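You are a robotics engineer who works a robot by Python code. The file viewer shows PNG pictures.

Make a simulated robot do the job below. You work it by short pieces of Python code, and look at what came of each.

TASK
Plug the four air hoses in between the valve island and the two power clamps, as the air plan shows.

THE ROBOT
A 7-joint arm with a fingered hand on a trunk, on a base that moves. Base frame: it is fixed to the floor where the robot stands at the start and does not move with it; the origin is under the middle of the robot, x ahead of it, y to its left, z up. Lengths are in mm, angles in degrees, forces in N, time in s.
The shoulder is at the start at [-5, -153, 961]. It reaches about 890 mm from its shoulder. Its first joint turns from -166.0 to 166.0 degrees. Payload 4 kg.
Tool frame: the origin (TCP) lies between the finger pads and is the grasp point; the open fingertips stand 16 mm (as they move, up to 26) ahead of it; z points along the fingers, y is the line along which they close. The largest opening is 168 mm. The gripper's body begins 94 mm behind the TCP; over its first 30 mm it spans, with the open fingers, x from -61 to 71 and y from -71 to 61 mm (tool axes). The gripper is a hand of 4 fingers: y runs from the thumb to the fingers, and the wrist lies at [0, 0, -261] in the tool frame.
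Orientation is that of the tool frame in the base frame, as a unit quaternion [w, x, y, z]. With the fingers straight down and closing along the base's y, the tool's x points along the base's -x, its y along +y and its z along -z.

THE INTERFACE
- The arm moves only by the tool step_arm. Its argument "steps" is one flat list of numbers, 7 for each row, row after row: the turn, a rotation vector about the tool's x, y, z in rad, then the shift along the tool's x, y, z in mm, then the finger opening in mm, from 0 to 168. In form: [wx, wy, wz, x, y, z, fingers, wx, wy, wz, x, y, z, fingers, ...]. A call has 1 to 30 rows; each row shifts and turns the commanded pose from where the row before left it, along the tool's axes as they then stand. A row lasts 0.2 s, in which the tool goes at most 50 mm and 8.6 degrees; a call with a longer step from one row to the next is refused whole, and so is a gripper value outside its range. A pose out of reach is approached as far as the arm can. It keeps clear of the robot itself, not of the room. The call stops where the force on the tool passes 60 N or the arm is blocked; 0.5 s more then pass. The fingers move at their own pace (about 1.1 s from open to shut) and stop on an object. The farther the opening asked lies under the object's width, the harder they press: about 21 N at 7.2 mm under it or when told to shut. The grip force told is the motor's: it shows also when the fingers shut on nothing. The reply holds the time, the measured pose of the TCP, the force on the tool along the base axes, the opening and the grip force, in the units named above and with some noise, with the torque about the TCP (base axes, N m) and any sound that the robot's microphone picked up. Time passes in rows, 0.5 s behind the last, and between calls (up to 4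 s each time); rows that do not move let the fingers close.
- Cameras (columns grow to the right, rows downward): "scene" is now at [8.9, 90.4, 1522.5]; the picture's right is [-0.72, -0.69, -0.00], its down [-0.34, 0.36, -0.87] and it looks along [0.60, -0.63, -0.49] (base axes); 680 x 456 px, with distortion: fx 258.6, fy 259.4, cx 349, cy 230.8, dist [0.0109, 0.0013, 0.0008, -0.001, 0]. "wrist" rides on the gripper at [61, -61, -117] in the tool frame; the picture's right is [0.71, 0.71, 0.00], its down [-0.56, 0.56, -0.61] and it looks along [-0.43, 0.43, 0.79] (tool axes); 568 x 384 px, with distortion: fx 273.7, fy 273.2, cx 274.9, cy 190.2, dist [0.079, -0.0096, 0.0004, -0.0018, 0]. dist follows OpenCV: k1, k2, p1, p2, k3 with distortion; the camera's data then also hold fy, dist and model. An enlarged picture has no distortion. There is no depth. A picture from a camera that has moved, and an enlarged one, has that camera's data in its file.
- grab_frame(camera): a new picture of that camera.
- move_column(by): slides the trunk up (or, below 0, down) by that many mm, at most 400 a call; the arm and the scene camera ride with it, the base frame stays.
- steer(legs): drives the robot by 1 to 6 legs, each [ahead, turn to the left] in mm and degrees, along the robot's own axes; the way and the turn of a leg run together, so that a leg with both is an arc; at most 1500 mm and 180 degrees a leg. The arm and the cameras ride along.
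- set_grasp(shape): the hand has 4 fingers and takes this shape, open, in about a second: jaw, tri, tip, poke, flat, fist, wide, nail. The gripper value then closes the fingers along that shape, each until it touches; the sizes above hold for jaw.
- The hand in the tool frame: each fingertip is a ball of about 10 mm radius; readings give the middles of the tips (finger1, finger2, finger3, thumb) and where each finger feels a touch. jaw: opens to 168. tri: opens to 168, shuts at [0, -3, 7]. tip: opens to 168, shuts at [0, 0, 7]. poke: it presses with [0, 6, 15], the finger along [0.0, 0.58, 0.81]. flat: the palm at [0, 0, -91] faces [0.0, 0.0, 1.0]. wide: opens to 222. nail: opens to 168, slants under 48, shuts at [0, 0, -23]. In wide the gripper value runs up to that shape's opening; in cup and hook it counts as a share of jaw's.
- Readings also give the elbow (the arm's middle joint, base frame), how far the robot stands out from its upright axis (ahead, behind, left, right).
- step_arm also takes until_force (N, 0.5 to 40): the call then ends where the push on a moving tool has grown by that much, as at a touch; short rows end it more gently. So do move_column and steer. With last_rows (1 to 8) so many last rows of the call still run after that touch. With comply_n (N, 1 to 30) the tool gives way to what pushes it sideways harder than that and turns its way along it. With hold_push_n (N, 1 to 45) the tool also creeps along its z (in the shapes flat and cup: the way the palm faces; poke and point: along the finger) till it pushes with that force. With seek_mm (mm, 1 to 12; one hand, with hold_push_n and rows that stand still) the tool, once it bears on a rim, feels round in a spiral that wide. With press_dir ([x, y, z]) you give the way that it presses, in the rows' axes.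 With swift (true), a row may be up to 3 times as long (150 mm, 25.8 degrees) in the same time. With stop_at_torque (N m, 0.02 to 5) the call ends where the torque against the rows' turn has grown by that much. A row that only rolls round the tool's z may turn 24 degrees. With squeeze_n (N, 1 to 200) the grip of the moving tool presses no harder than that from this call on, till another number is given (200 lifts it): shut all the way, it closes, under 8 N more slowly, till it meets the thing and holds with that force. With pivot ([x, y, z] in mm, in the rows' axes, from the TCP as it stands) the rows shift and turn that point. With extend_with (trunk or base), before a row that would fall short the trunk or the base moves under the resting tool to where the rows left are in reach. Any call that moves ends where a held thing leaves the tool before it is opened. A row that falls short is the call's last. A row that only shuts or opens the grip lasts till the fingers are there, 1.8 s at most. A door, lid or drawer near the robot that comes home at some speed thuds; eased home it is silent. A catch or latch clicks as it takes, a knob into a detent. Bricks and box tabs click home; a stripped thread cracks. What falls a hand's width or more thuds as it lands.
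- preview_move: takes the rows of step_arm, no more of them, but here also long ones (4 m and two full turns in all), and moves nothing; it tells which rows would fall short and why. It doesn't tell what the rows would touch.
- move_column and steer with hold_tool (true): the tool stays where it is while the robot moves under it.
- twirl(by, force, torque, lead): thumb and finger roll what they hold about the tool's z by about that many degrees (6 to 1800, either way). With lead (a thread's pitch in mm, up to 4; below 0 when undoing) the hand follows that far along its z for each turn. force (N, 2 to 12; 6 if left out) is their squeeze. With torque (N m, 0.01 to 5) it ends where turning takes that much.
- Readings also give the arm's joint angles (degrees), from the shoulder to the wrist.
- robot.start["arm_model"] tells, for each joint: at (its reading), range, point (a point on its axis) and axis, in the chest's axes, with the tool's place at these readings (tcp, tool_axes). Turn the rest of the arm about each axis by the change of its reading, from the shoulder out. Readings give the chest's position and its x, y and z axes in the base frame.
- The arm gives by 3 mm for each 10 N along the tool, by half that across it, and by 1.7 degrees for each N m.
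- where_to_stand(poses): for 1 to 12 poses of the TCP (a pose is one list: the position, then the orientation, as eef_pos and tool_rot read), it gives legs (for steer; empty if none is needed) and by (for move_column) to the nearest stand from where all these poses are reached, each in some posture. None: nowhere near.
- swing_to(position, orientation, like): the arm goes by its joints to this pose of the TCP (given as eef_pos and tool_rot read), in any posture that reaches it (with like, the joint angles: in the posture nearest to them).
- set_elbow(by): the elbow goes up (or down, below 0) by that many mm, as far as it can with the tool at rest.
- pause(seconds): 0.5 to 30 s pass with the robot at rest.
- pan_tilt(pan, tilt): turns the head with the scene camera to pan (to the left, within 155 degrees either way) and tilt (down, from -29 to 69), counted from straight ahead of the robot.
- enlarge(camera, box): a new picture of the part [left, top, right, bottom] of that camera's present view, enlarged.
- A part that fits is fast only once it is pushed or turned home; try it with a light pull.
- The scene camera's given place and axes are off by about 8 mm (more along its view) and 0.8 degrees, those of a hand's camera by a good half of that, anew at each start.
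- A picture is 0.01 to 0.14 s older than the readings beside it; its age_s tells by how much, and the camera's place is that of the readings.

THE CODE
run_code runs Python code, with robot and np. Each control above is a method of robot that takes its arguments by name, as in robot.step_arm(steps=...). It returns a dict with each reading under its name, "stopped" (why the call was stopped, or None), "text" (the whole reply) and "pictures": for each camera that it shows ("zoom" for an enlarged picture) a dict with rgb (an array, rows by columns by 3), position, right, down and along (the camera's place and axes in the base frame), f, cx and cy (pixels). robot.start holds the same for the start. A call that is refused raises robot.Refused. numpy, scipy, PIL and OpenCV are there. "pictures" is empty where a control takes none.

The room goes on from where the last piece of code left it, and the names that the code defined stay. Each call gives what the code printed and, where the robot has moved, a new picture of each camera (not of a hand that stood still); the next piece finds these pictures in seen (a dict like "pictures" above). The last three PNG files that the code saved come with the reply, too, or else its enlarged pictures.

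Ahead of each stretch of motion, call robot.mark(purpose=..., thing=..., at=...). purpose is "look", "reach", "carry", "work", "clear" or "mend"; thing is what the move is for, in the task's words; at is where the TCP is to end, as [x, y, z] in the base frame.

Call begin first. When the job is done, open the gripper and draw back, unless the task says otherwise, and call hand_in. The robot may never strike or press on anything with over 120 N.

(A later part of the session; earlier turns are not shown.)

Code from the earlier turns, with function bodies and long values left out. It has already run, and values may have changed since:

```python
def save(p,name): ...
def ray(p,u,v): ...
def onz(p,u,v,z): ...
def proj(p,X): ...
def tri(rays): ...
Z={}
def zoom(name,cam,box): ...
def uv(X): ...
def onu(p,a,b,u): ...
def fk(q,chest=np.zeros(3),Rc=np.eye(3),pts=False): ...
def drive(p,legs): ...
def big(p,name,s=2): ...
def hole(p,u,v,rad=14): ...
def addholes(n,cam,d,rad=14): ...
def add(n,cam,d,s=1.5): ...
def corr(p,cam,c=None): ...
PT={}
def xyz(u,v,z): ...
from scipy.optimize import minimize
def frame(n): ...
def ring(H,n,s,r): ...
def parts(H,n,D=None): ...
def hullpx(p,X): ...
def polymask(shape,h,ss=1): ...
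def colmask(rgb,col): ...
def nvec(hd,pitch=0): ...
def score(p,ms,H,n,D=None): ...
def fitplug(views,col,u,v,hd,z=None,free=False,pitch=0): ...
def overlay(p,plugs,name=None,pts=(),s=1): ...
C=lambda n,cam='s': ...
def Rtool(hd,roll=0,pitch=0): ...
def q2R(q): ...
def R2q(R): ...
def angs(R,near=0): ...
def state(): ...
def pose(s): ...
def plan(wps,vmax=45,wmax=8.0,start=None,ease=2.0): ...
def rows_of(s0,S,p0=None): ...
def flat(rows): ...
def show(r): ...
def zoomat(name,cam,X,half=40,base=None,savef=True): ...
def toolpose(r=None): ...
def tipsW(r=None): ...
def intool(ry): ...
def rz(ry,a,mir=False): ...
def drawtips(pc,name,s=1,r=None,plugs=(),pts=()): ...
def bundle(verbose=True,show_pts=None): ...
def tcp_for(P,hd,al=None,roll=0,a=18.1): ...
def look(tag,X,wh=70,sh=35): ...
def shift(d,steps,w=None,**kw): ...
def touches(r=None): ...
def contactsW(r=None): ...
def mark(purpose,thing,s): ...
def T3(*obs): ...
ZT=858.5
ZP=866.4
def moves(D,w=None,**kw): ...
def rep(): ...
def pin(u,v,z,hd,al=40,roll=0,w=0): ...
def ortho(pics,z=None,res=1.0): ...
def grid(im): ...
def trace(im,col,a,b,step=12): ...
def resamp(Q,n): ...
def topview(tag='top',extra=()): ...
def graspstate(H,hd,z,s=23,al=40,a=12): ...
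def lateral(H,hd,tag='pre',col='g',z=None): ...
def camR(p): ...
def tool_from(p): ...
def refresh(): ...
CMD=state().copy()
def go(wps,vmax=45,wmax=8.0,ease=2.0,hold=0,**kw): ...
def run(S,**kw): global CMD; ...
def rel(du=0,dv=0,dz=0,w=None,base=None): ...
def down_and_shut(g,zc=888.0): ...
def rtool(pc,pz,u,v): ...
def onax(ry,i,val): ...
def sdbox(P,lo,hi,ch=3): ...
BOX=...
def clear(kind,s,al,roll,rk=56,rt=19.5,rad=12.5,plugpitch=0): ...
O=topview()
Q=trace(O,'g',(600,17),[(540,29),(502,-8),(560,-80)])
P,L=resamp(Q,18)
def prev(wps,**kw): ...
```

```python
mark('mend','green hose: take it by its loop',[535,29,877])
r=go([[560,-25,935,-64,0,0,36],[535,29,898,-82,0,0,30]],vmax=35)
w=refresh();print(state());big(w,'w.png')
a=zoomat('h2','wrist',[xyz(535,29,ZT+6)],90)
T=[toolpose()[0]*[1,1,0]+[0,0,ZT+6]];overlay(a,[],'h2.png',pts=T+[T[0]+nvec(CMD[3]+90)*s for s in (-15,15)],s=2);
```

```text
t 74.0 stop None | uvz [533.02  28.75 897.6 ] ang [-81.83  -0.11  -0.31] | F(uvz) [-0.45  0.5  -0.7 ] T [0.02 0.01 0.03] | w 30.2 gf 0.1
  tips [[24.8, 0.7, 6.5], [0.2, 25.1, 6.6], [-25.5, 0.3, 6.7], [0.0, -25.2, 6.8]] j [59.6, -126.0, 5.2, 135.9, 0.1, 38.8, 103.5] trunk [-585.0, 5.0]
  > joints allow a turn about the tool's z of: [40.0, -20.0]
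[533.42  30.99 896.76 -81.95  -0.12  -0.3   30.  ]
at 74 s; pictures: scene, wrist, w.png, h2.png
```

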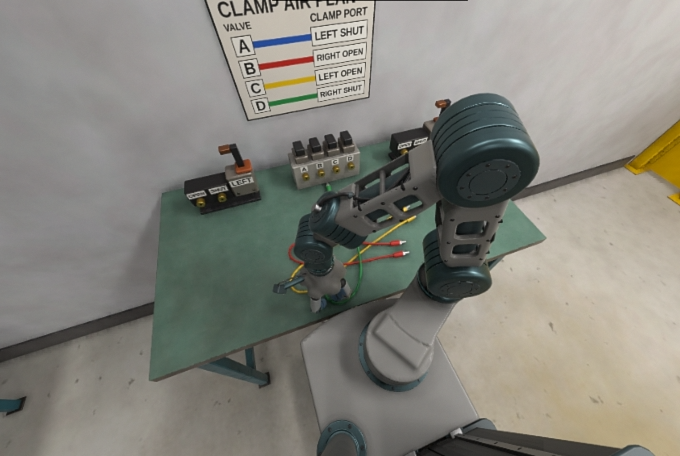

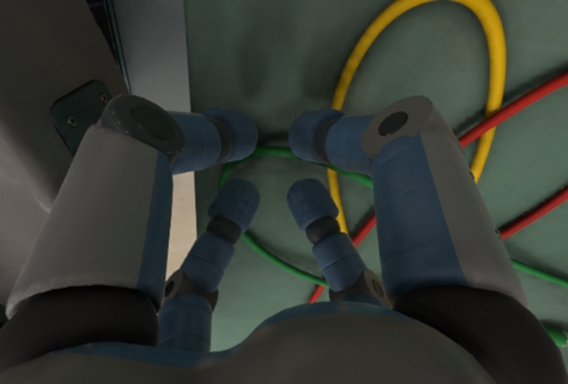

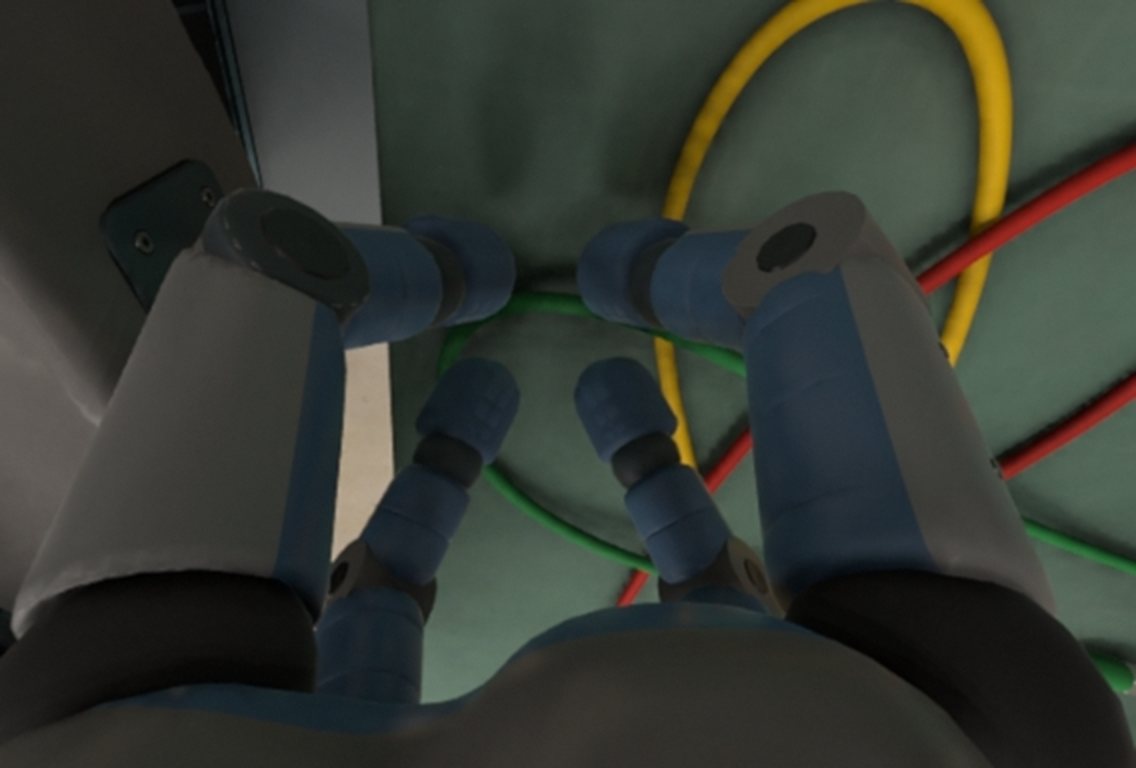

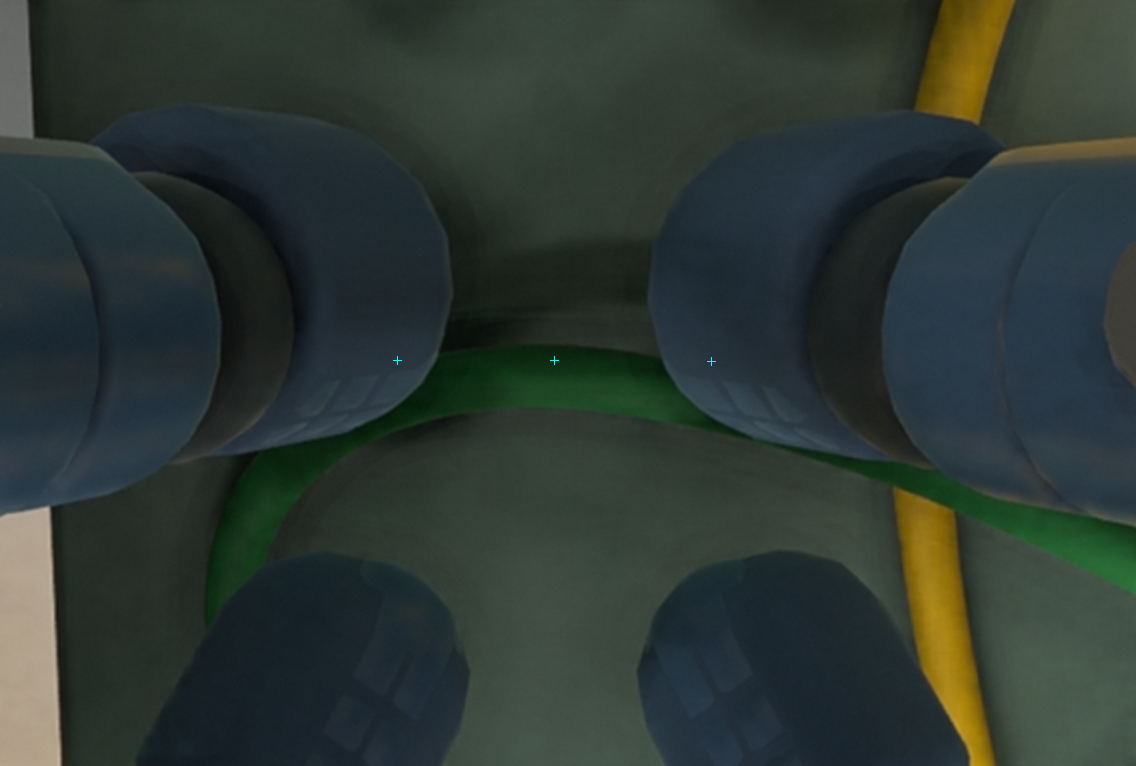

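```python
g=rel(du=0.5,dv=-3)
S=[rel(base=g,dz=z-g[2]) for z in (893,886,880.5,877.5,876.5)]+[rel(base=g,dz=876-g[2],w=0)]*7
r=run(S,squeeze_n=10);rep();zoom('p1','wrist',[205,100,345,230])
r=run([rel(dz=z) for z in (3,8,15,20)]);rep();zoom('p2','wrist',[205,100,345,230]);
```

```text
t 76.9 stop None | uvz [534.92  26.67 879.  ] ang [-81.83   0.05  -0.1 ] | F(uvz) [-2.34  1.75  6.4 ] T [0.06 0.15 0.07] | w 2.2 gf 10.1
  tips [[15.0, -0.2, 7.6], [0.7, 11.9, 7.8], [-13.4, 0.1, 8.0], [1.3, -13.3, 9.6]] j [59.6, -125.3, 8.0, 137.4, -0.3, 34.4, 102.8] trunk [-585.0, 5.0]
  > mean force: [-1.9, 1.18, 6.34]
  > touch: [-, -, -, [-1.1, -14.3, 19.8]]
  > joints allow a turn about the tool's z of: [70.0, -280.0]
  tipsW [array([543.75,  38.81, 871.41]), array([544.86,  20.11, 871.18]), array([526.96,  15.9 , 870.99]), array([525.05,  35.7 , 869.43])]
  touchW [None, None, None, array([522.79,  34.4 , 859.23])]
t 78.2 stop None | uvz [534.89  25.63 895.4 ] ang [-81.87  -0.1   -0.05] | F(uvz) [-0.17 -0.15  0.5 ] T [-0.01  0.03  0.01] | w 2.2 gf 10.0
  tips [[15.0, -0.2, 7.6], [0.7, 11.9, 7.8], [-13.4, 0.1, 8.0], [1.3, -13.3, 9.6]] j [59.6, -125.5, 4.9, 136.8, 0.1, 38.1, 102.8] trunk [-585.0, 5.0]
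  > joints allow a turn about the tool's z of: [70.0, -280.0]
  tipsW [array([543.75,  37.76, 887.83]), array([544.85,  19.06, 887.61]), array([526.95,  14.86, 887.37]), array([525.05,  34.66, 885.79])]
  touchW []
at 78 s; pictures: scene, wrist, p1.png, p2.png
```

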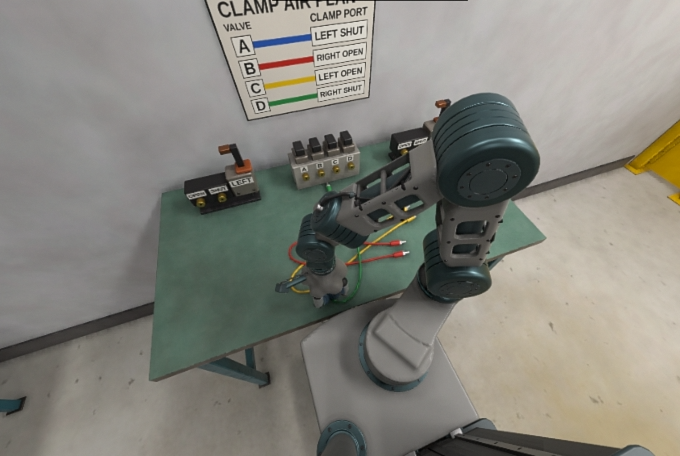

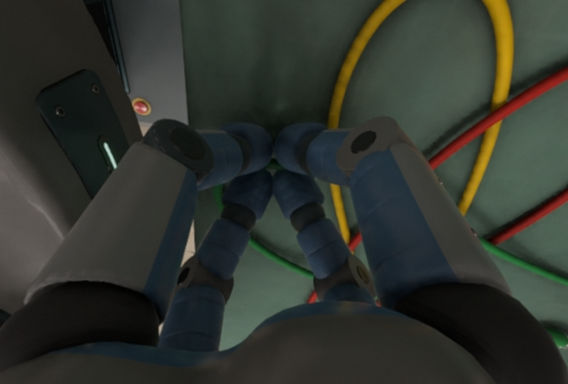

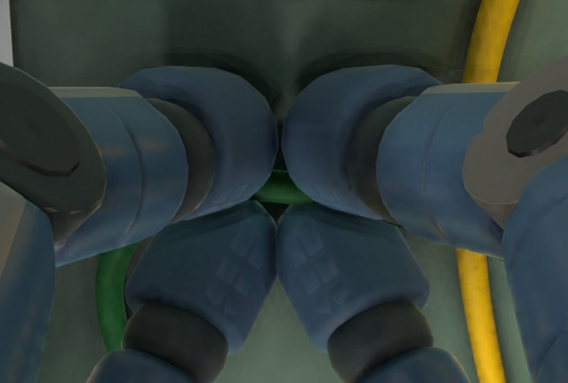

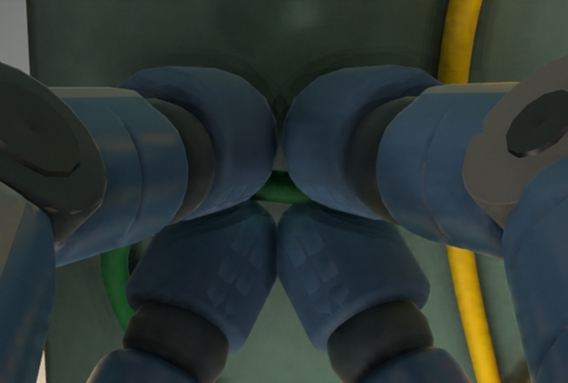

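```python
mark('mend','green hose: draw it aside to the left',[670,435,879])
r=go([[555,120,908,-82,0,0,0],[610,290,908,-86,0,0,0],[670,435,892,-92,0,0,0]],vmax=28);rep()
O=topview()
```

```text
t 82.1 stop None | uvz [669.41 435.31 896.5 ] ang [-91.66  -0.08  -0.31] | F(uvz) [ 1.19 -1.34 -1.  ] T [ 0.02 -0.    0.04] | w 2.2 gf 9.9
  tips [[15.0, -0.2, 7.6], [0.7, 11.9, 7.8], [-13.4, 0.1, 8.0], [1.3, -13.3, 9.6]] j [-6.9, -64.5, 53.4, 58.0, -0.3, 68.3, 118.5] trunk [-585.0, 5.0]
  > joints allow a turn about the tool's z of: [50.0, -290.0]
  tipsW [array([680.2 , 445.8 , 888.97]), array([678.1 , 427.18, 888.67]), array([659.75, 426.09, 888.43]), array([661.24, 445.93, 886.95])]
  touchW []
at 82 s; pictures: scene, wrist, top.png
```

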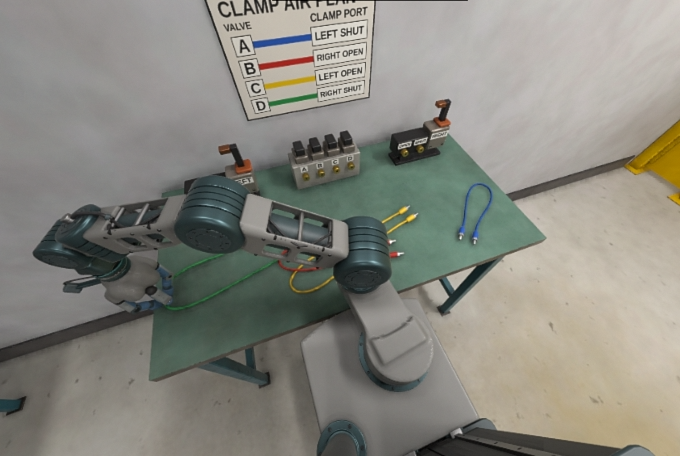

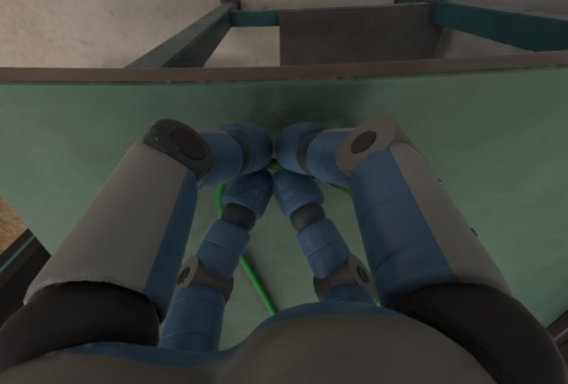

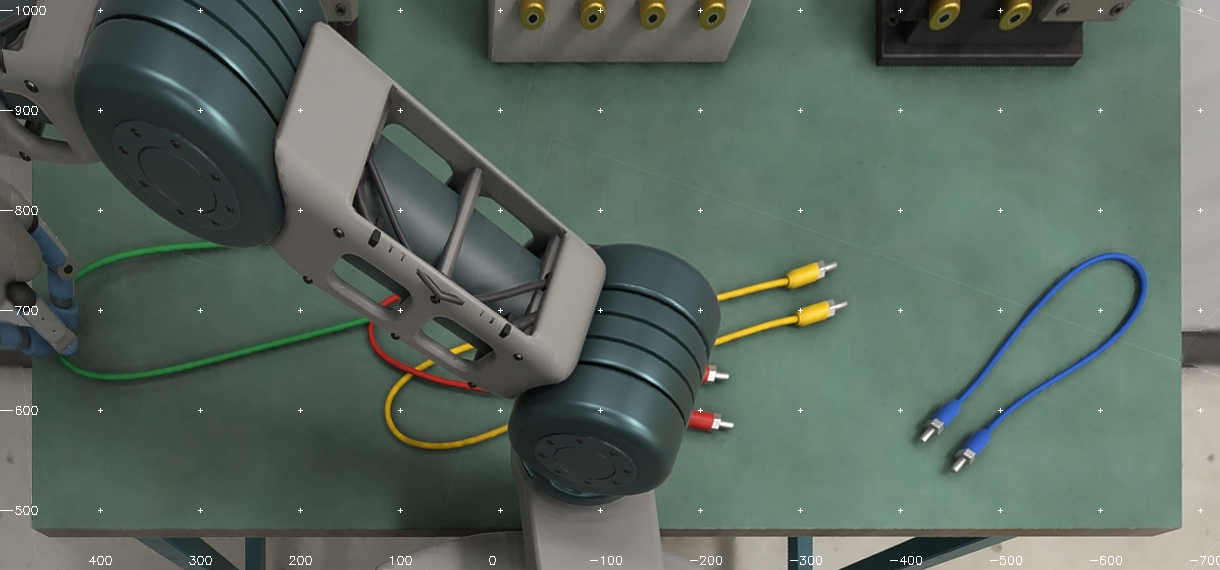

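```python
prev([[760,440,895,-80,0,0,0],[830,410,890,-70,0,0,0]])
zoom('h3','scene',[225,205,345,285]);
```

```text
6 rows
every row is in reach
at 82 s; pictures: scene, wrist, h3.png
```

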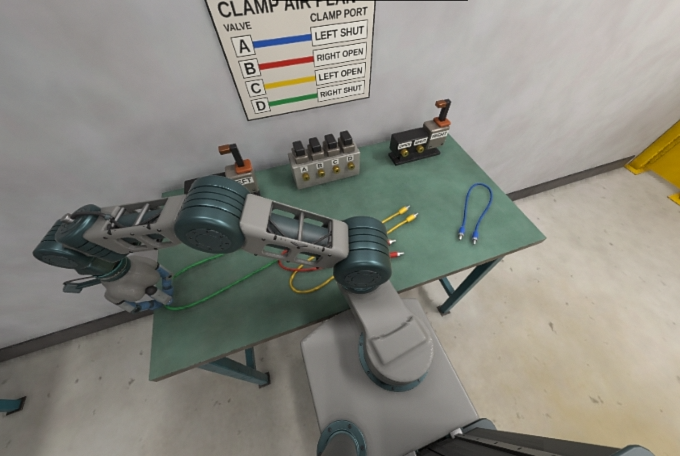

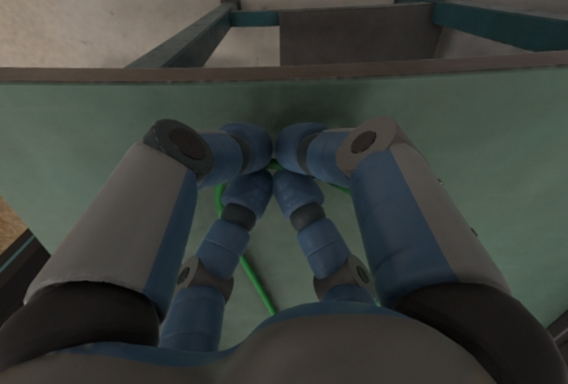

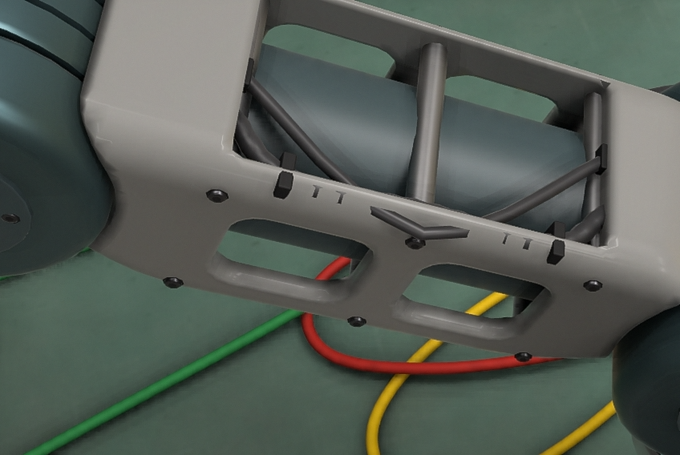

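```python
r=go([[740,440,905,-84,0,0,0],[800,425,880,-75,0,0,0]],vmax=30)
mark('clear','green hose',[760,-150,1010])
r=run([rel(w=44),rel(dz=6,w=44)])
r=go([[795,400,960,-75,0,0,44],[775,100,1010,-75,0,0,44],[745,-200,990,-73,0,0,44]],vmax=48)
O=topview()
```

```text
t 84.1 stop None | uvz [799.95 424.45 881.6 ] ang [-74.98  -0.17  -0.19] | F(uvz) [ 0.01  0.73 -0.2 ] T [ 0.03 -0.01 -0.05] | w 2.1 gf 10.0
  tips [[15.0, -0.2, 7.6], [0.7, 11.9, 7.8], [-13.4, 0.1, 8.0], [1.3, -13.3, 9.6]] j [-16.2, -40.1, 64.1, 40.6, 0.0, 74.9, 86.6] trunk [-585.0, 5.0]
  > joints allow a turn about the tool's z of: [90.0, -310.0]
t 85.5 stop None | uvz [798.73 423.6  887.2 ] ang [-75.13  -0.27  -0.24] | F(uvz) [-0.25  0.14  0.5 ] T [-0.   -0.02  0.02] | w 45.6 gf 0.2
  tips [[31.9, 0.2, 6.5], [0.1, 32.8, 5.9], [-32.2, -0.7, 6.3], [-0.2, -31.1, 6.5]] j [-16.5, -39.9, 63.5, 40.5, 0.2, 75.6, 86.4] trunk [-585.0, 5.0]
  > joints allow a turn about the tool's z of: [90.0, -310.0]
t 89.1 stop None | uvz [ 744.48 -201.83  990.6 ] ang [-72.98  -0.13  -0.3 ] | F(uvz) [-0.34  0.11 -0.1 ] T [ 0.01 -0.02  0.  ] | w 45.6 gf 0.2
  tips [[31.9, 0.2, 6.5], [0.1, 32.8, 5.9], [-32.2, -0.7, 6.3], [-0.2, -31.1, 6.5]] j [72.5, -77.0, 10.2, 107.6, -0.4, 62.1, 33.0] trunk [-585.0, 5.0]
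  > joints allow a turn about the tool's z of: [140.0, -200.0]
at 89 s; pictures: scene, wrist, top.png
```

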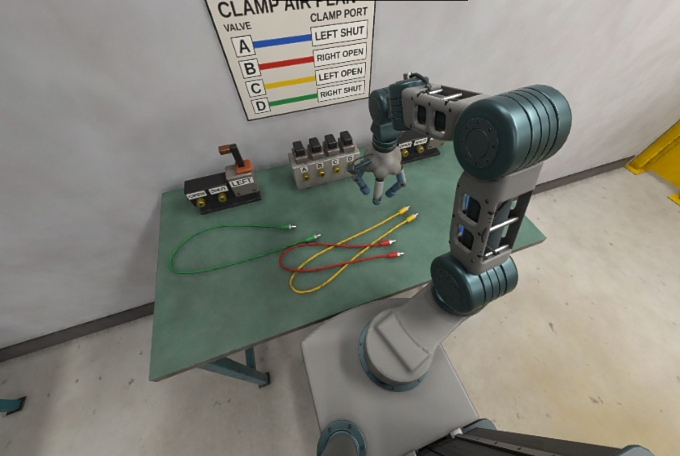

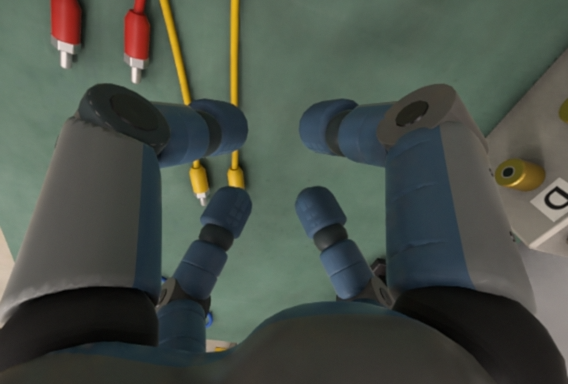

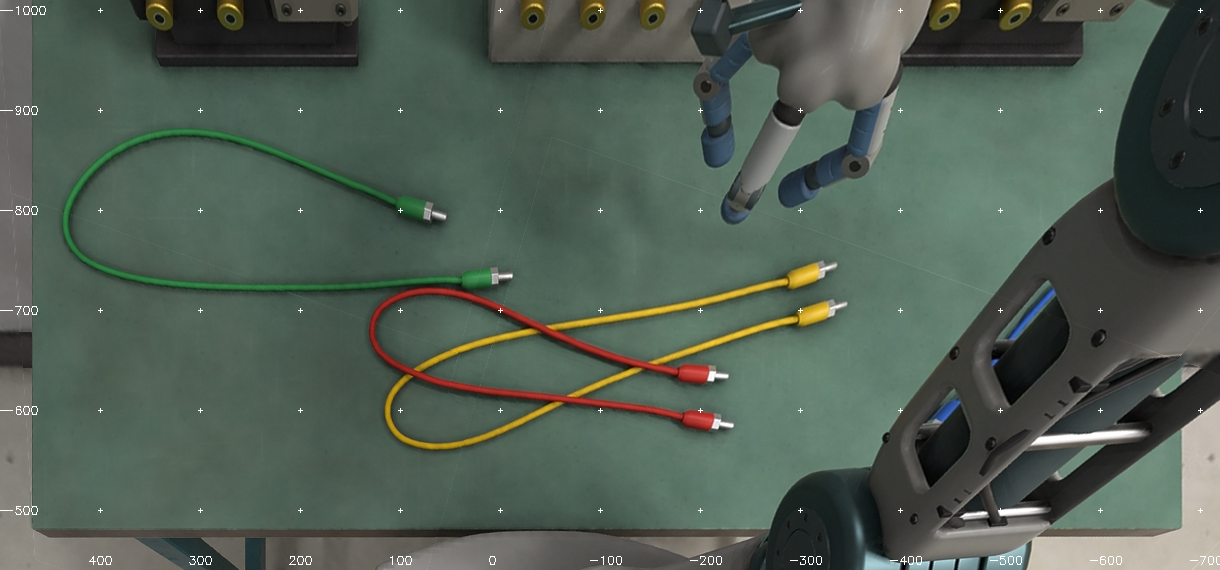

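```python
def score(p,ms,H,n,D=None,px=None):
    P=parts(H,n,D);hs={k:hullpx(p,X) for k,X in P.items()}
    al=np.vstack(list(hs.values()));x0,y0=np.maximum(al.min(0).astype(int)-3,0);x1,y1=al.max(0).astype(int)+4
    mc=ms[0][y0:y1,x0:x1];mm=ms[1][y0:y1,x0:x1]
    if mc.size==0: return 0
    M={k:polymask(mc.shape,h-[x0,y0]) for k,h in hs.items()}
    met=np.maximum(M['hex'],M['nip'])
    if (p['position']-H)@n>0: sl=M['sleeve']*(1-met)
    else: sl=M['sleeve'];met=met*(1-sl)
    val=(sl*(2*mc-1)).sum()+(met*(2*mm-1)).sum()
    if len(ms)>2:
        oc=ms[2][y0:y1,x0:x1];val+=((sl+met)*oc).sum()
    return val*px
def masks(p,col):
    f=p['rgb'].astype(float)+4
    m=[colmask(p['rgb'],col),colmask(p['rgb'],'m')]
    s=f.sum(2);b=f[...,2]/s;r_=f[...,0]/s
    oc=((b>0.385)&(r_<0.31)&((b<0.49) if col=='b' else True)).astype(float)   # finger caps hide the plug
    m[0]=m[0]*(1-oc);m[1]=m[1]*(1-oc);return m+[oc]
def fitplug(views,col,u,v,hd,z=None,free=False,pitch=0):
    z=ZP if z is None else z
    MS=[masks(p,col) for p in views];PX=[(np.linalg.norm(xyz(u,v,z)-p['position'])/p['f'])**2 for p in views]
    def un(x): return xyz(x[0],x[1],x[3] if free else z),nvec(x[2],x[4] if free else pitch)
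    f=lambda x:-sum(score(p,m,*un(x),px=px) for p,m,px in zip(views,MS,PX))
    x=np.array([u,v,hd]+([z,pitch] if free else []),float)
    for st in (4,1.5):
        s=minimize(f,x,method='Nelder-Mead',options=dict(initial_simplex=np.vstack([x,x+st*np.eye(len(x))]),xatol=.03,fatol=.05,maxfev=700));x=s.x
    return x,-s.fun/len(views),un(x)
def clear(kind,s,al,roll,rk=54.6,rt=19.3,rad=12.5):
    out=[]
    for sg in (1,-1):
        k=np.array([rk*.707,sg*rk*.707,47]);t=np.array([rt*.707,sg*rt*.707,0]);b=np.array([32,sg*32,112])
        P=np.vstack([t+(k-t)*f for f in np.linspace(0,1,15)]+[k+(b-k)*f for f in np.linspace(0,1,15)])+[13,0,4]
        a=np.radians(al);P=P@np.array([[np.cos(a),0,-np.sin(a)],[0,1,0],[np.sin(a),0,np.cos(a)]]).T-[13+s,0,0]
        a=np.radians(roll);P=P@np.array([[1,0,0],[0,np.cos(a),np.sin(a)],[0,-np.sin(a),np.cos(a)]]).T
        out.append(min(sdbox(P,*bx).min() for bx in BOX[kind])-rad)
    return np.round(out,1)
for kind in BOX:
    for al in (3,6): print(kind,al,[(ro,clear(kind,25,al,ro).tolist()) for ro in ((8,12,16,20) if kind=='SHUT' else (0,5,10))])
a=zoomat('s','scene',[xyz(730,-305,ZP)],22,savef=False);x,sc,pl=fitplug([a],'y',736,-320,-72);print(x,sc)
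def gstate(H,hd,z,s=24.5,al=3,w=36):
    c=uv(H-s*nvec(hd));c[:2]-=(7*np.sin(np.radians(al))*uv(nvec(hd)))[:2];return np.array([c[0],c[1],z,hd,0,al,w])
def hoverfit(col,H,hd,others=()):
    refresh();a=zoomat('pre','wrist',[H-15*nvec(hd)],62,savef=False)
    x,sc,pl=fitplug([a],col,*uv(H)[:2],hd,z=H[2]);drawtips(a,'pre.png',1,plugs=[pl]);print('measured',state(),'\nfit',x,round(sc));return x,pl
g=gstate(pl[0],x[2],903);mark('reach','yellow hose, first plug',[*g[:2],877])
r=go([g],vmax=35);x,pl=hoverfit('y',pl[0],x[2])
```

```text
SHUT 3 [(8, [-3.9, -3.4]), (12, [-5.1, 0.1]), (16, [-5.4, 1.8]), (20, [-5.4, 2.2])]
SHUT 6 [(8, [-0.2, -1.3]), (12, [-1.6, 2.1]), (16, [-2.4, 4.5]), (20, [-2.5, 4.9])]
OPEN 3 [(0, [0.8, -1.3]), (5, [2.4, -0.1]), (10, [4.3, 0.8])]
OPEN 6 [(0, [3.2, 1.9]), (5, [4.5, 2.9]), (10, [6.3, 3.8])]
ISL 3 [(0, [4.4, 4.4]), (5, [3.0, 5.5]), (10, [1.3, 6.5])]
ISL 6 [(0, [7.4, 7.4]), (5, [6.2, 8.4]), (10, [4.8, 9.2])]
[ 737.13 -318.61  -70.77] 555.1776612864558
t 90.8 stop None | uvz [ 730.93 -297.46  902.8 ] ang [-70.88  -0.35   2.56] | F(uvz) [-0.48 -0.54  0.7 ] T [ 0.04  0.01 -0.02] | w 36.4 gf 0.1
  tips [[28.0, 0.1, 6.7], [-0.5, 28.0, 6.9], [-27.9, -0.2, 7.3], [0.1, -28.3, 6.6]] j [79.2, -71.6, 20.1, 113.7, 3.1, 44.8, 16.3] trunk [-585.0, 5.0]
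  > joints allow a turn about the tool's z of: [160.0, -180.0]
measured [ 730.05 -296.53  901.36  -70.83   -0.18    2.46   36.  ] 
fit [ 737.4  -317.31  -71.58] 594
at 91 s; pictures: scene, wrist, pre.png
```

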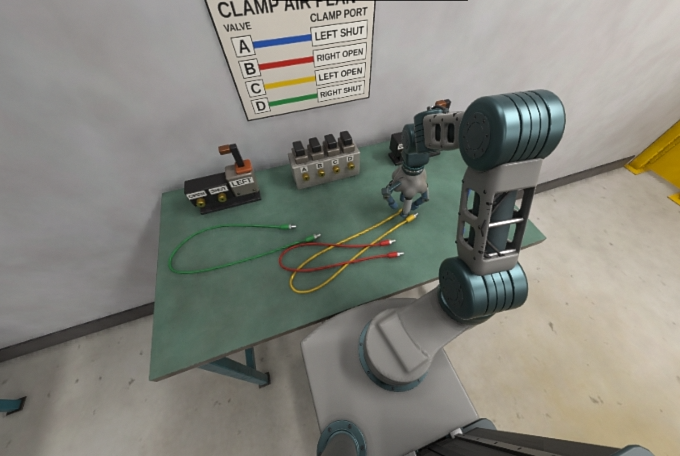

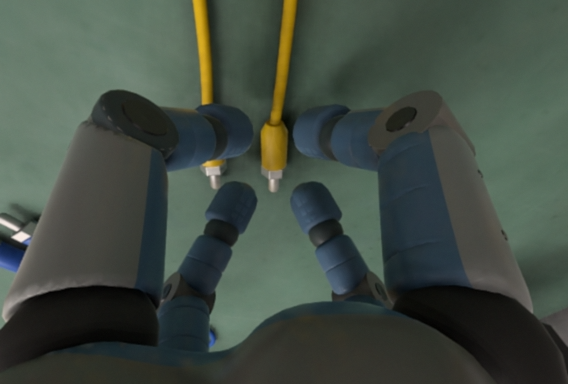

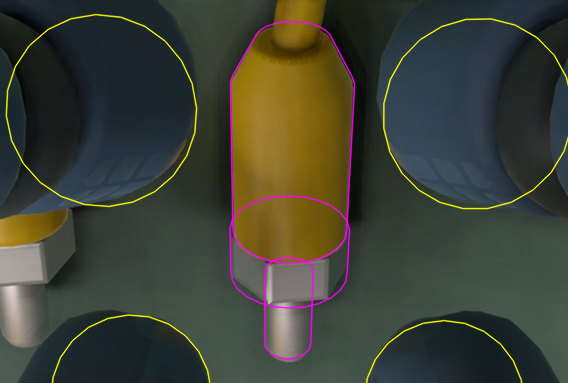

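```python
def pick(g,zc=876.3,sq=12,gain=0.5):
    off=(state()-CMD)[:3]*gain
    g=np.array(g,float);g[:2]-=off[:2];zc=zc-off[2];z0=CMD[2];S=[]
    for f_,k in zip([.6,1,1,1,1],[.25,.58,.85,.96,1]):
        s=CMD+(g-CMD)*f_;s[2]=z0+(zc+.6-z0)*k;s[6]=CMD[6];S.append(s)
    s=g.copy();s[2]=zc;s[6]=0
    r=run(S+[s]*7,squeeze_n=sq);rep();zoom('p1','wrist',[205,100,345,230]);return r
def lift(dz=(3,8,15,22)):
    r=run([rel(dz=z) for z in dz]);rep();zoom('p2','wrist',[205,100,345,230]);return r
r=pick(gstate(pl[0],x[2],876))
mark('carry','yellow hose to LEFT OPEN',[905,317,930])
if all(c is not None for c in r.get('touch',[None])): r=lift()
```

```text
t 93.4 stop None | uvz [ 727.12 -292.58  879.4 ] ang [-71.34  -0.18   2.75] | F(uvz) [-0.7   1.05  4.8 ] T [-0.04 -0.04  0.01] | w 14.3 gf 11.7
  tips [[16.2, -0.5, 6.9], [-0.5, 21.6, 6.4], [-18.0, -0.2, 6.4], [1.4, -14.9, 6.2]] j [78.9, -72.0, 22.8, 115.6, 3.1, 40.3, 17.6] trunk [-585.0, 5.0]
  > mean force: [-1.34, 1.67, 5.81]
  > touch: [[11.6, -3.1, 9.9], [-5.8, 16.1, 8.3], [-14.1, 4.1, 8.3], [2.1, -8.4, 7.9]]
  > joints allow a turn about the tool's z of: [150.0, -190.0]
  tipsW [array([ 733.99, -278.16,  871.98]), array([ 746.37, -302.88,  873.8 ]), array([ 719.07, -308.9 ,  873.57]), array([ 714.51, -285.01,  872.62])]
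  touchW [array([ 729.68, -281.26,  869.03]), array([ 739.13, -305.27,  871.88]), array([ 724.69, -307.39,  871.7 ]), array([ 720.68, -287.33,  871.14])]
t 94.6 stop None | uvz [ 726.71 -292.59  899.2 ] ang [-71.49  -0.12   2.9 ] | F(uvz) [0.43 0.32 1.  ] T [ 0.01 -0.02  0.03] | w 13.7 gf 12.2
  tips [[16.2, -0.5, 6.9], [0.0, 20.0, 6.8], [-18.0, -0.2, 6.4], [0.6, -13.2, 6.0]] j [78.5, -71.7, 19.6, 115.2, 3.4, 43.8, 17.4] trunk [-585.0, 5.0]
  > touch: [[8.7, -1.6, 9.0], [-5.1, 15.3, 9.0], [-13.9, 4.0, 8.8], [2.0, -7.7, 7.8]]
  > joints allow a turn about the tool's z of: [150.0, -190.0]
  tipsW [array([ 733.62, -278.21,  891.74]), array([ 744.73, -301.81,  893.15]), array([ 718.62, -308.9 ,  893.42]), array([ 715.28, -286.46,  892.7 ])]
  touchW [array([ 729.33, -284.52,  889.85]), array([ 738.29, -304.39,  890.96]), array([ 724.25, -307.22,  891.04]), array([ 720.86, -287.74,  891.06])]
at 95 s; pictures: scene, wrist, p1.png, p2.png
```

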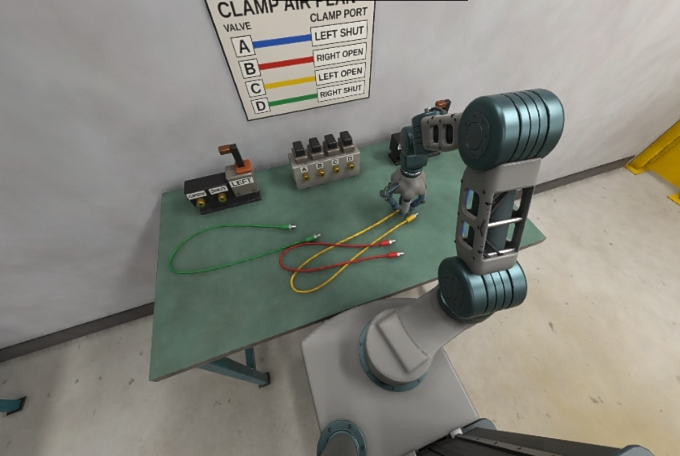

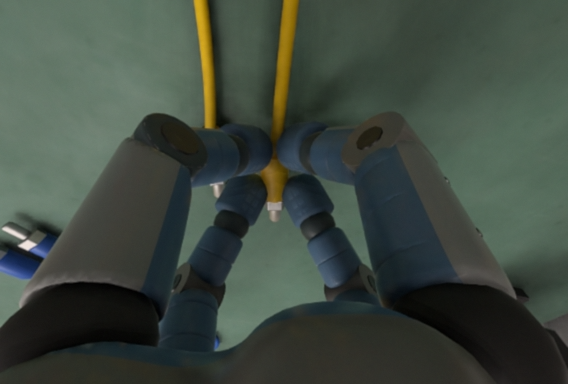

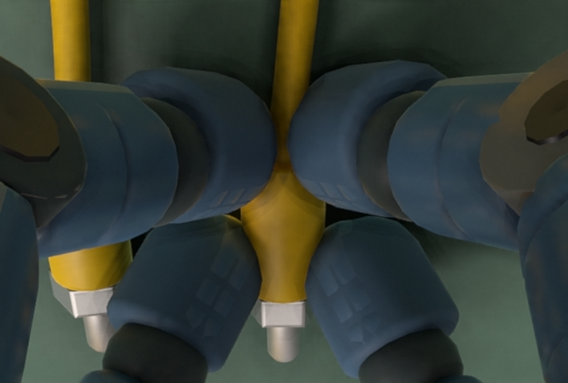

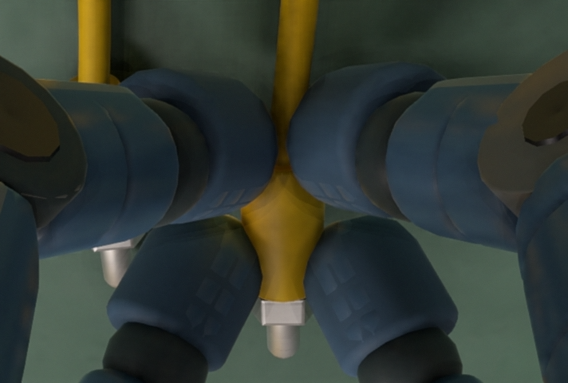

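```python
mark('mend','yellow hose, first plug: grip lower',[727,-293,876])
b=CMD.copy();b[2]=0;b[5]=2
r=run([rel(base=b,dz=z) for z in (893,885,880)]+[rel(base=b,dz=879,w=30)]*2+[rel(base=b,dz=z,w=30) for z in (876.5,874.5,873.8)]);rep()
zoom('pre','wrist',[205,100,345,230])
r=run([rel(w=0)]*6,squeeze_n=12);rep();zoom('p1','wrist',[205,100,345,230]);
```

```text
t 97.0 stop None | uvz [ 729.1  -292.98  878.  ] ang [-71.23  -0.18   1.77] | F(uvz) [0.19 2.74 9.6 ] T [ 0.25  0.11 -0.05] | w 31.1 gf 0.1
  tips [[24.9, -0.1, 6.1], [0.2, 24.2, 7.0], [-25.3, -0.3, 7.3], [0.3, -23.8, 6.1]] j [78.3, -70.3, 23.1, 115.3, 1.9, 40.6, 17.3] trunk [-585.0, 5.0]
  > touch: [[25.7, -5.9, 16.4], -, -, [4.8, -24.9, 17.0]]
  > joints allow a turn about the tool's z of: [160.0, -190.0]
  tipsW [array([ 740.09, -270.78,  871.41]), array([ 750.98, -303.69,  871.58]), array([ 717.74, -315.74,  871.19]), array([ 707.96, -282.38,  871.32])]
  touchW [array([ 735.38, -267.79,  860.96]), None, None, array([ 709.11, -278.16,  860.32])]
t 98.7 stop None | uvz [ 728.83 -293.16  878.  ] ang [-71.23  -0.14   1.66] | F(uvz) [-1.52  3.32 10.7 ] T [ 0.17  0.08 -0.02] | w 14.8 gf 11.9
  tips [[12.8, -0.1, 5.5], [-0.6, 19.0, 5.0], [-18.7, -0.4, 5.3], [0.3, -14.3, 6.0]] j [78.2, -70.3, 23.1, 115.3, 1.9, 40.8, 17.2] trunk [-585.0, 5.0]
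  > mean force: [-1.51, 4.06, 11.84]
  > touch: [[9.3, -3.7, 12.8], [-5.2, 14.7, 6.2], [-13.6, 4.8, 7.4], [2.7, -10.2, 12.8]]
  > joints allow a turn about the tool's z of: [160.0, -190.0]
  tipsW [array([ 734.47, -281.78,  872.26]), array([ 745.67, -302.22,  873.44]), array([ 720.27, -309.89,  873.05]), array([ 716.21, -286.73,  871.68])]
  touchW [array([ 729.78, -283.53,  864.95]), array([ 739.79, -304.48,  872.23]), array([ 727.21, -307.67,  870.97]), array([ 721.03, -286.57,  864.93])]
at 99 s; pictures: scene, wrist, pre.png, p1.png
```

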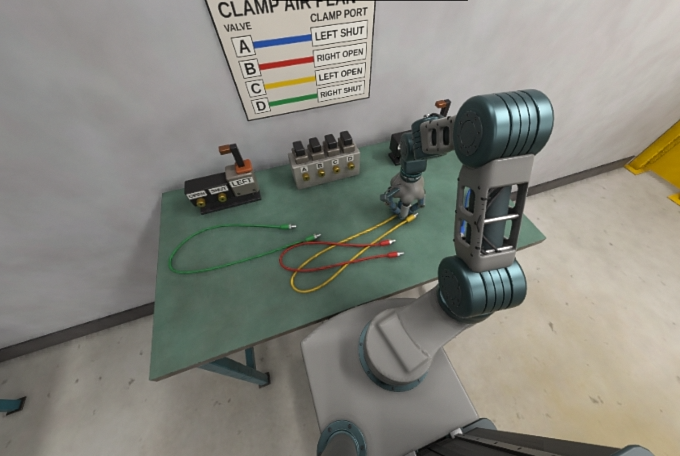

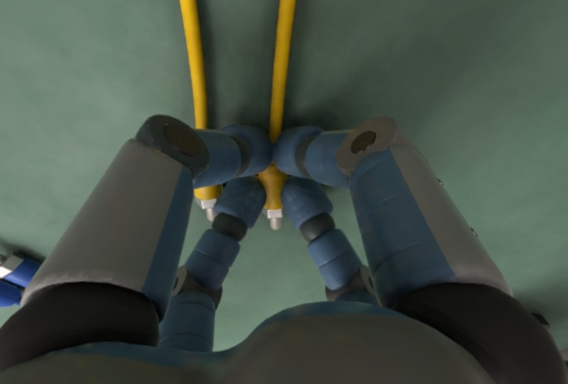

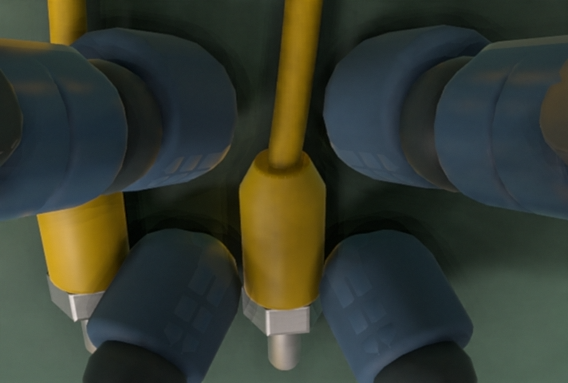

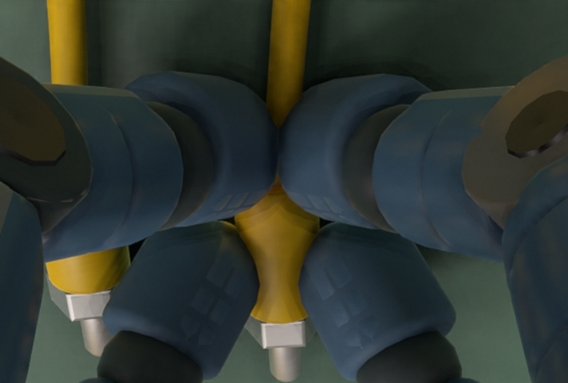

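```python
mark('carry','yellow hose to LEFT OPEN',[905,317,930])
r=lift((4,10,18,25))
```

```text
t 99.9 stop None | uvz [ 728.36 -295.25  899.4 ] ang [-71.33  -0.01   1.96] | F(uvz) [ 0.07  0.12 -0.1 ] T [-0.03 -0.01  0.01] | w 14.1 gf 8.9
  tips [[13.1, 0.6, 7.1], [-0.6, 19.0, 5.0], [-18.7, -0.4, 5.3], [1.0, -13.7, 6.5]] j [77.8, -69.9, 19.8, 114.8, 2.6, 44.3, 16.9] trunk [-585.0, 5.0]
  > touch: [[4.1, 0.9, 7.2], [-5.1, 14.6, 6.4], [-13.2, 3.9, 6.9], [-1.6, -6.2, 7.1]]
  > joints allow a turn about the tool's z of: [160.0, -190.0]
  tipsW [array([ 734.79, -284.01,  892.  ]), array([ 745.18, -304.37,  894.88]), array([ 719.77, -312.  ,  894.54]), array([ 716.6 , -288.49,  892.55])]
  touchW [array([ 731.07, -292.21,  892.13]), array([ 739.25, -306.5 ,  893.48]), array([ 726.08, -309.03,  892.92]), array([ 722.18, -294.17,  892.19])]
at 100 s; pictures: scene, wrist, p2.png
```

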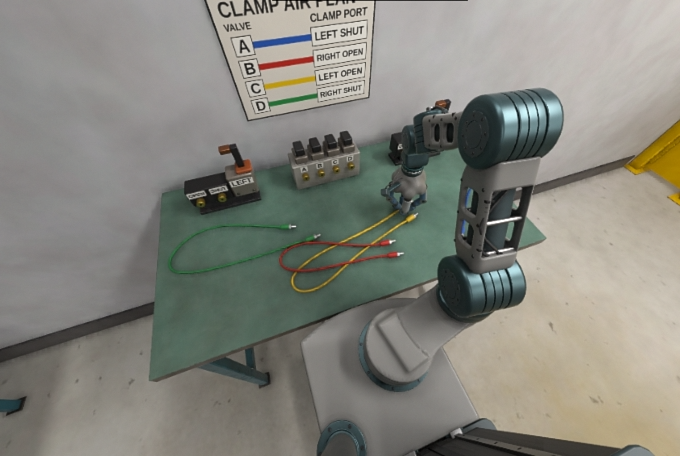

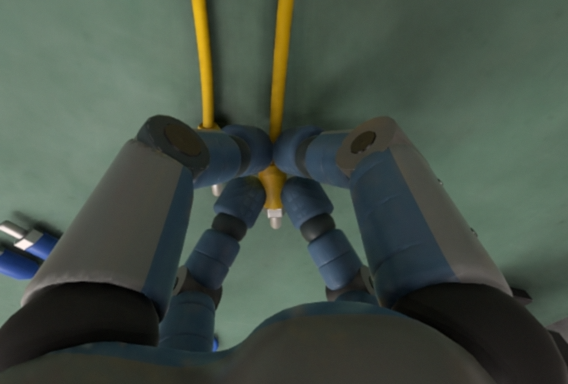

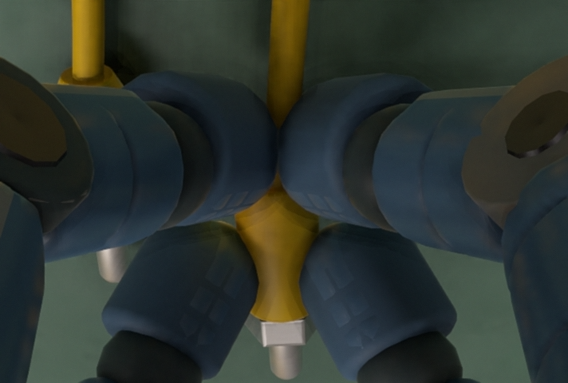

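```python
wp=[[780,-240,955,-66,0,2,0],[835,-60,1020,-48,0,2,0],[845,150,1025,-20,0,3,0],[858,290,965,-3,2,4,0],[868,317,932,0,3,4,0]]
prev(wp)
r=go(wp,vmax=28,wmax=6,hold=1);rep()
zoom('p2','wrist',[205,100,345,230]);zoom('i0','wrist',[215,185,335,300]);
```

```text
18 rows
every row is in reach

t 106.0 stop None | uvz [866.97 315.03 934.5 ] ang [0.14 2.85 3.98] | F(uvz) [-0.34  0.11  0.3 ] T [0.01 0.02 0.05] | w 14.0 gf 8.0
  tips [[12.7, 0.4, 5.8], [-0.6, 19.0, 5.0], [-18.7, -0.4, 5.3], [1.0, -13.7, 6.5]] j [-6.0, -44.8, 52.7, 51.7, 18.4, 74.5, -11.9] trunk [-585.0, 5.0]
  > touch: [[5.0, -0.3, 8.2], [-5.5, 14.7, 6.7], [-14.3, 3.8, 7.3], [-1.1, -5.4, 7.9]]
  > joints allow a turn about the tool's z of: [250.0, -160.0]
  tipsW [array([858.7 , 323.97, 927.66]), array([881.15, 327.81, 929.84]), array([880.23, 301.31, 930.79]), array([857.04, 305.71, 927.75])]
  touchW [array([863.8 , 317.93, 925.9 ]), array([881.69, 321.23, 928.49]), array([880.24, 307.28, 928.48]), array([864.48, 310.04, 926.65])]
at 106 s; pictures: scene, wrist, p2.png, i0.png
```

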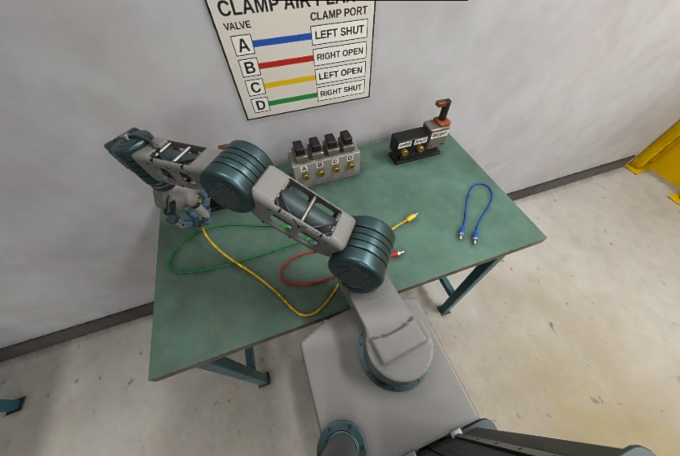

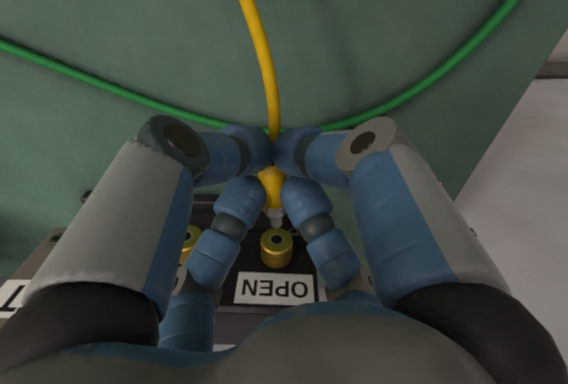

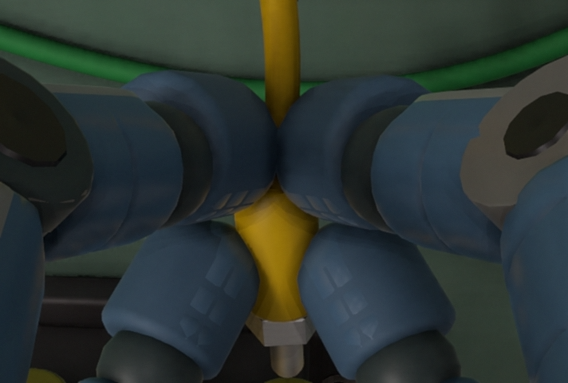

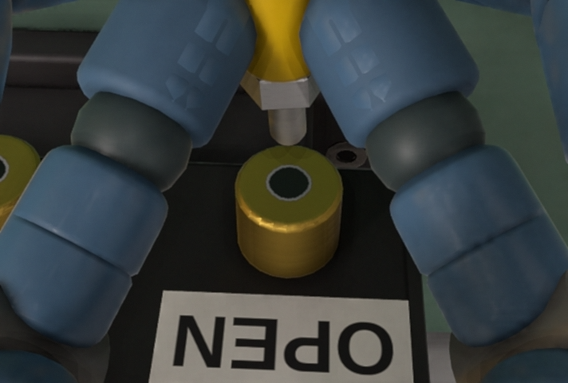

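```python
refresh();print(state())
a=zoomat('i1','wrist',[xyz(920,317,920)],40);b=zoomat('i2','scene',[xyz(915,317,920)],22)
big(Z['i1'],'i1.png');print(proj(a,PT['LO']),proj(b,PT['LO']),a['f'],b['f'])
c,ar=hole(Z['i1'],*proj(a,PT['LO'])[0],rad=45);print(c,ar)
```

```text
[865.69 315.08 931.59   0.21   2.84   3.8    0.  ]
[[281.8  264.53]] [[337.74 169.28]] 1947.5 4017.7
(np.float64(279.4053510446337), np.float64(258.1410646912328)) 4191.0625
at 106 s; pictures: i2.png, i1.png
```

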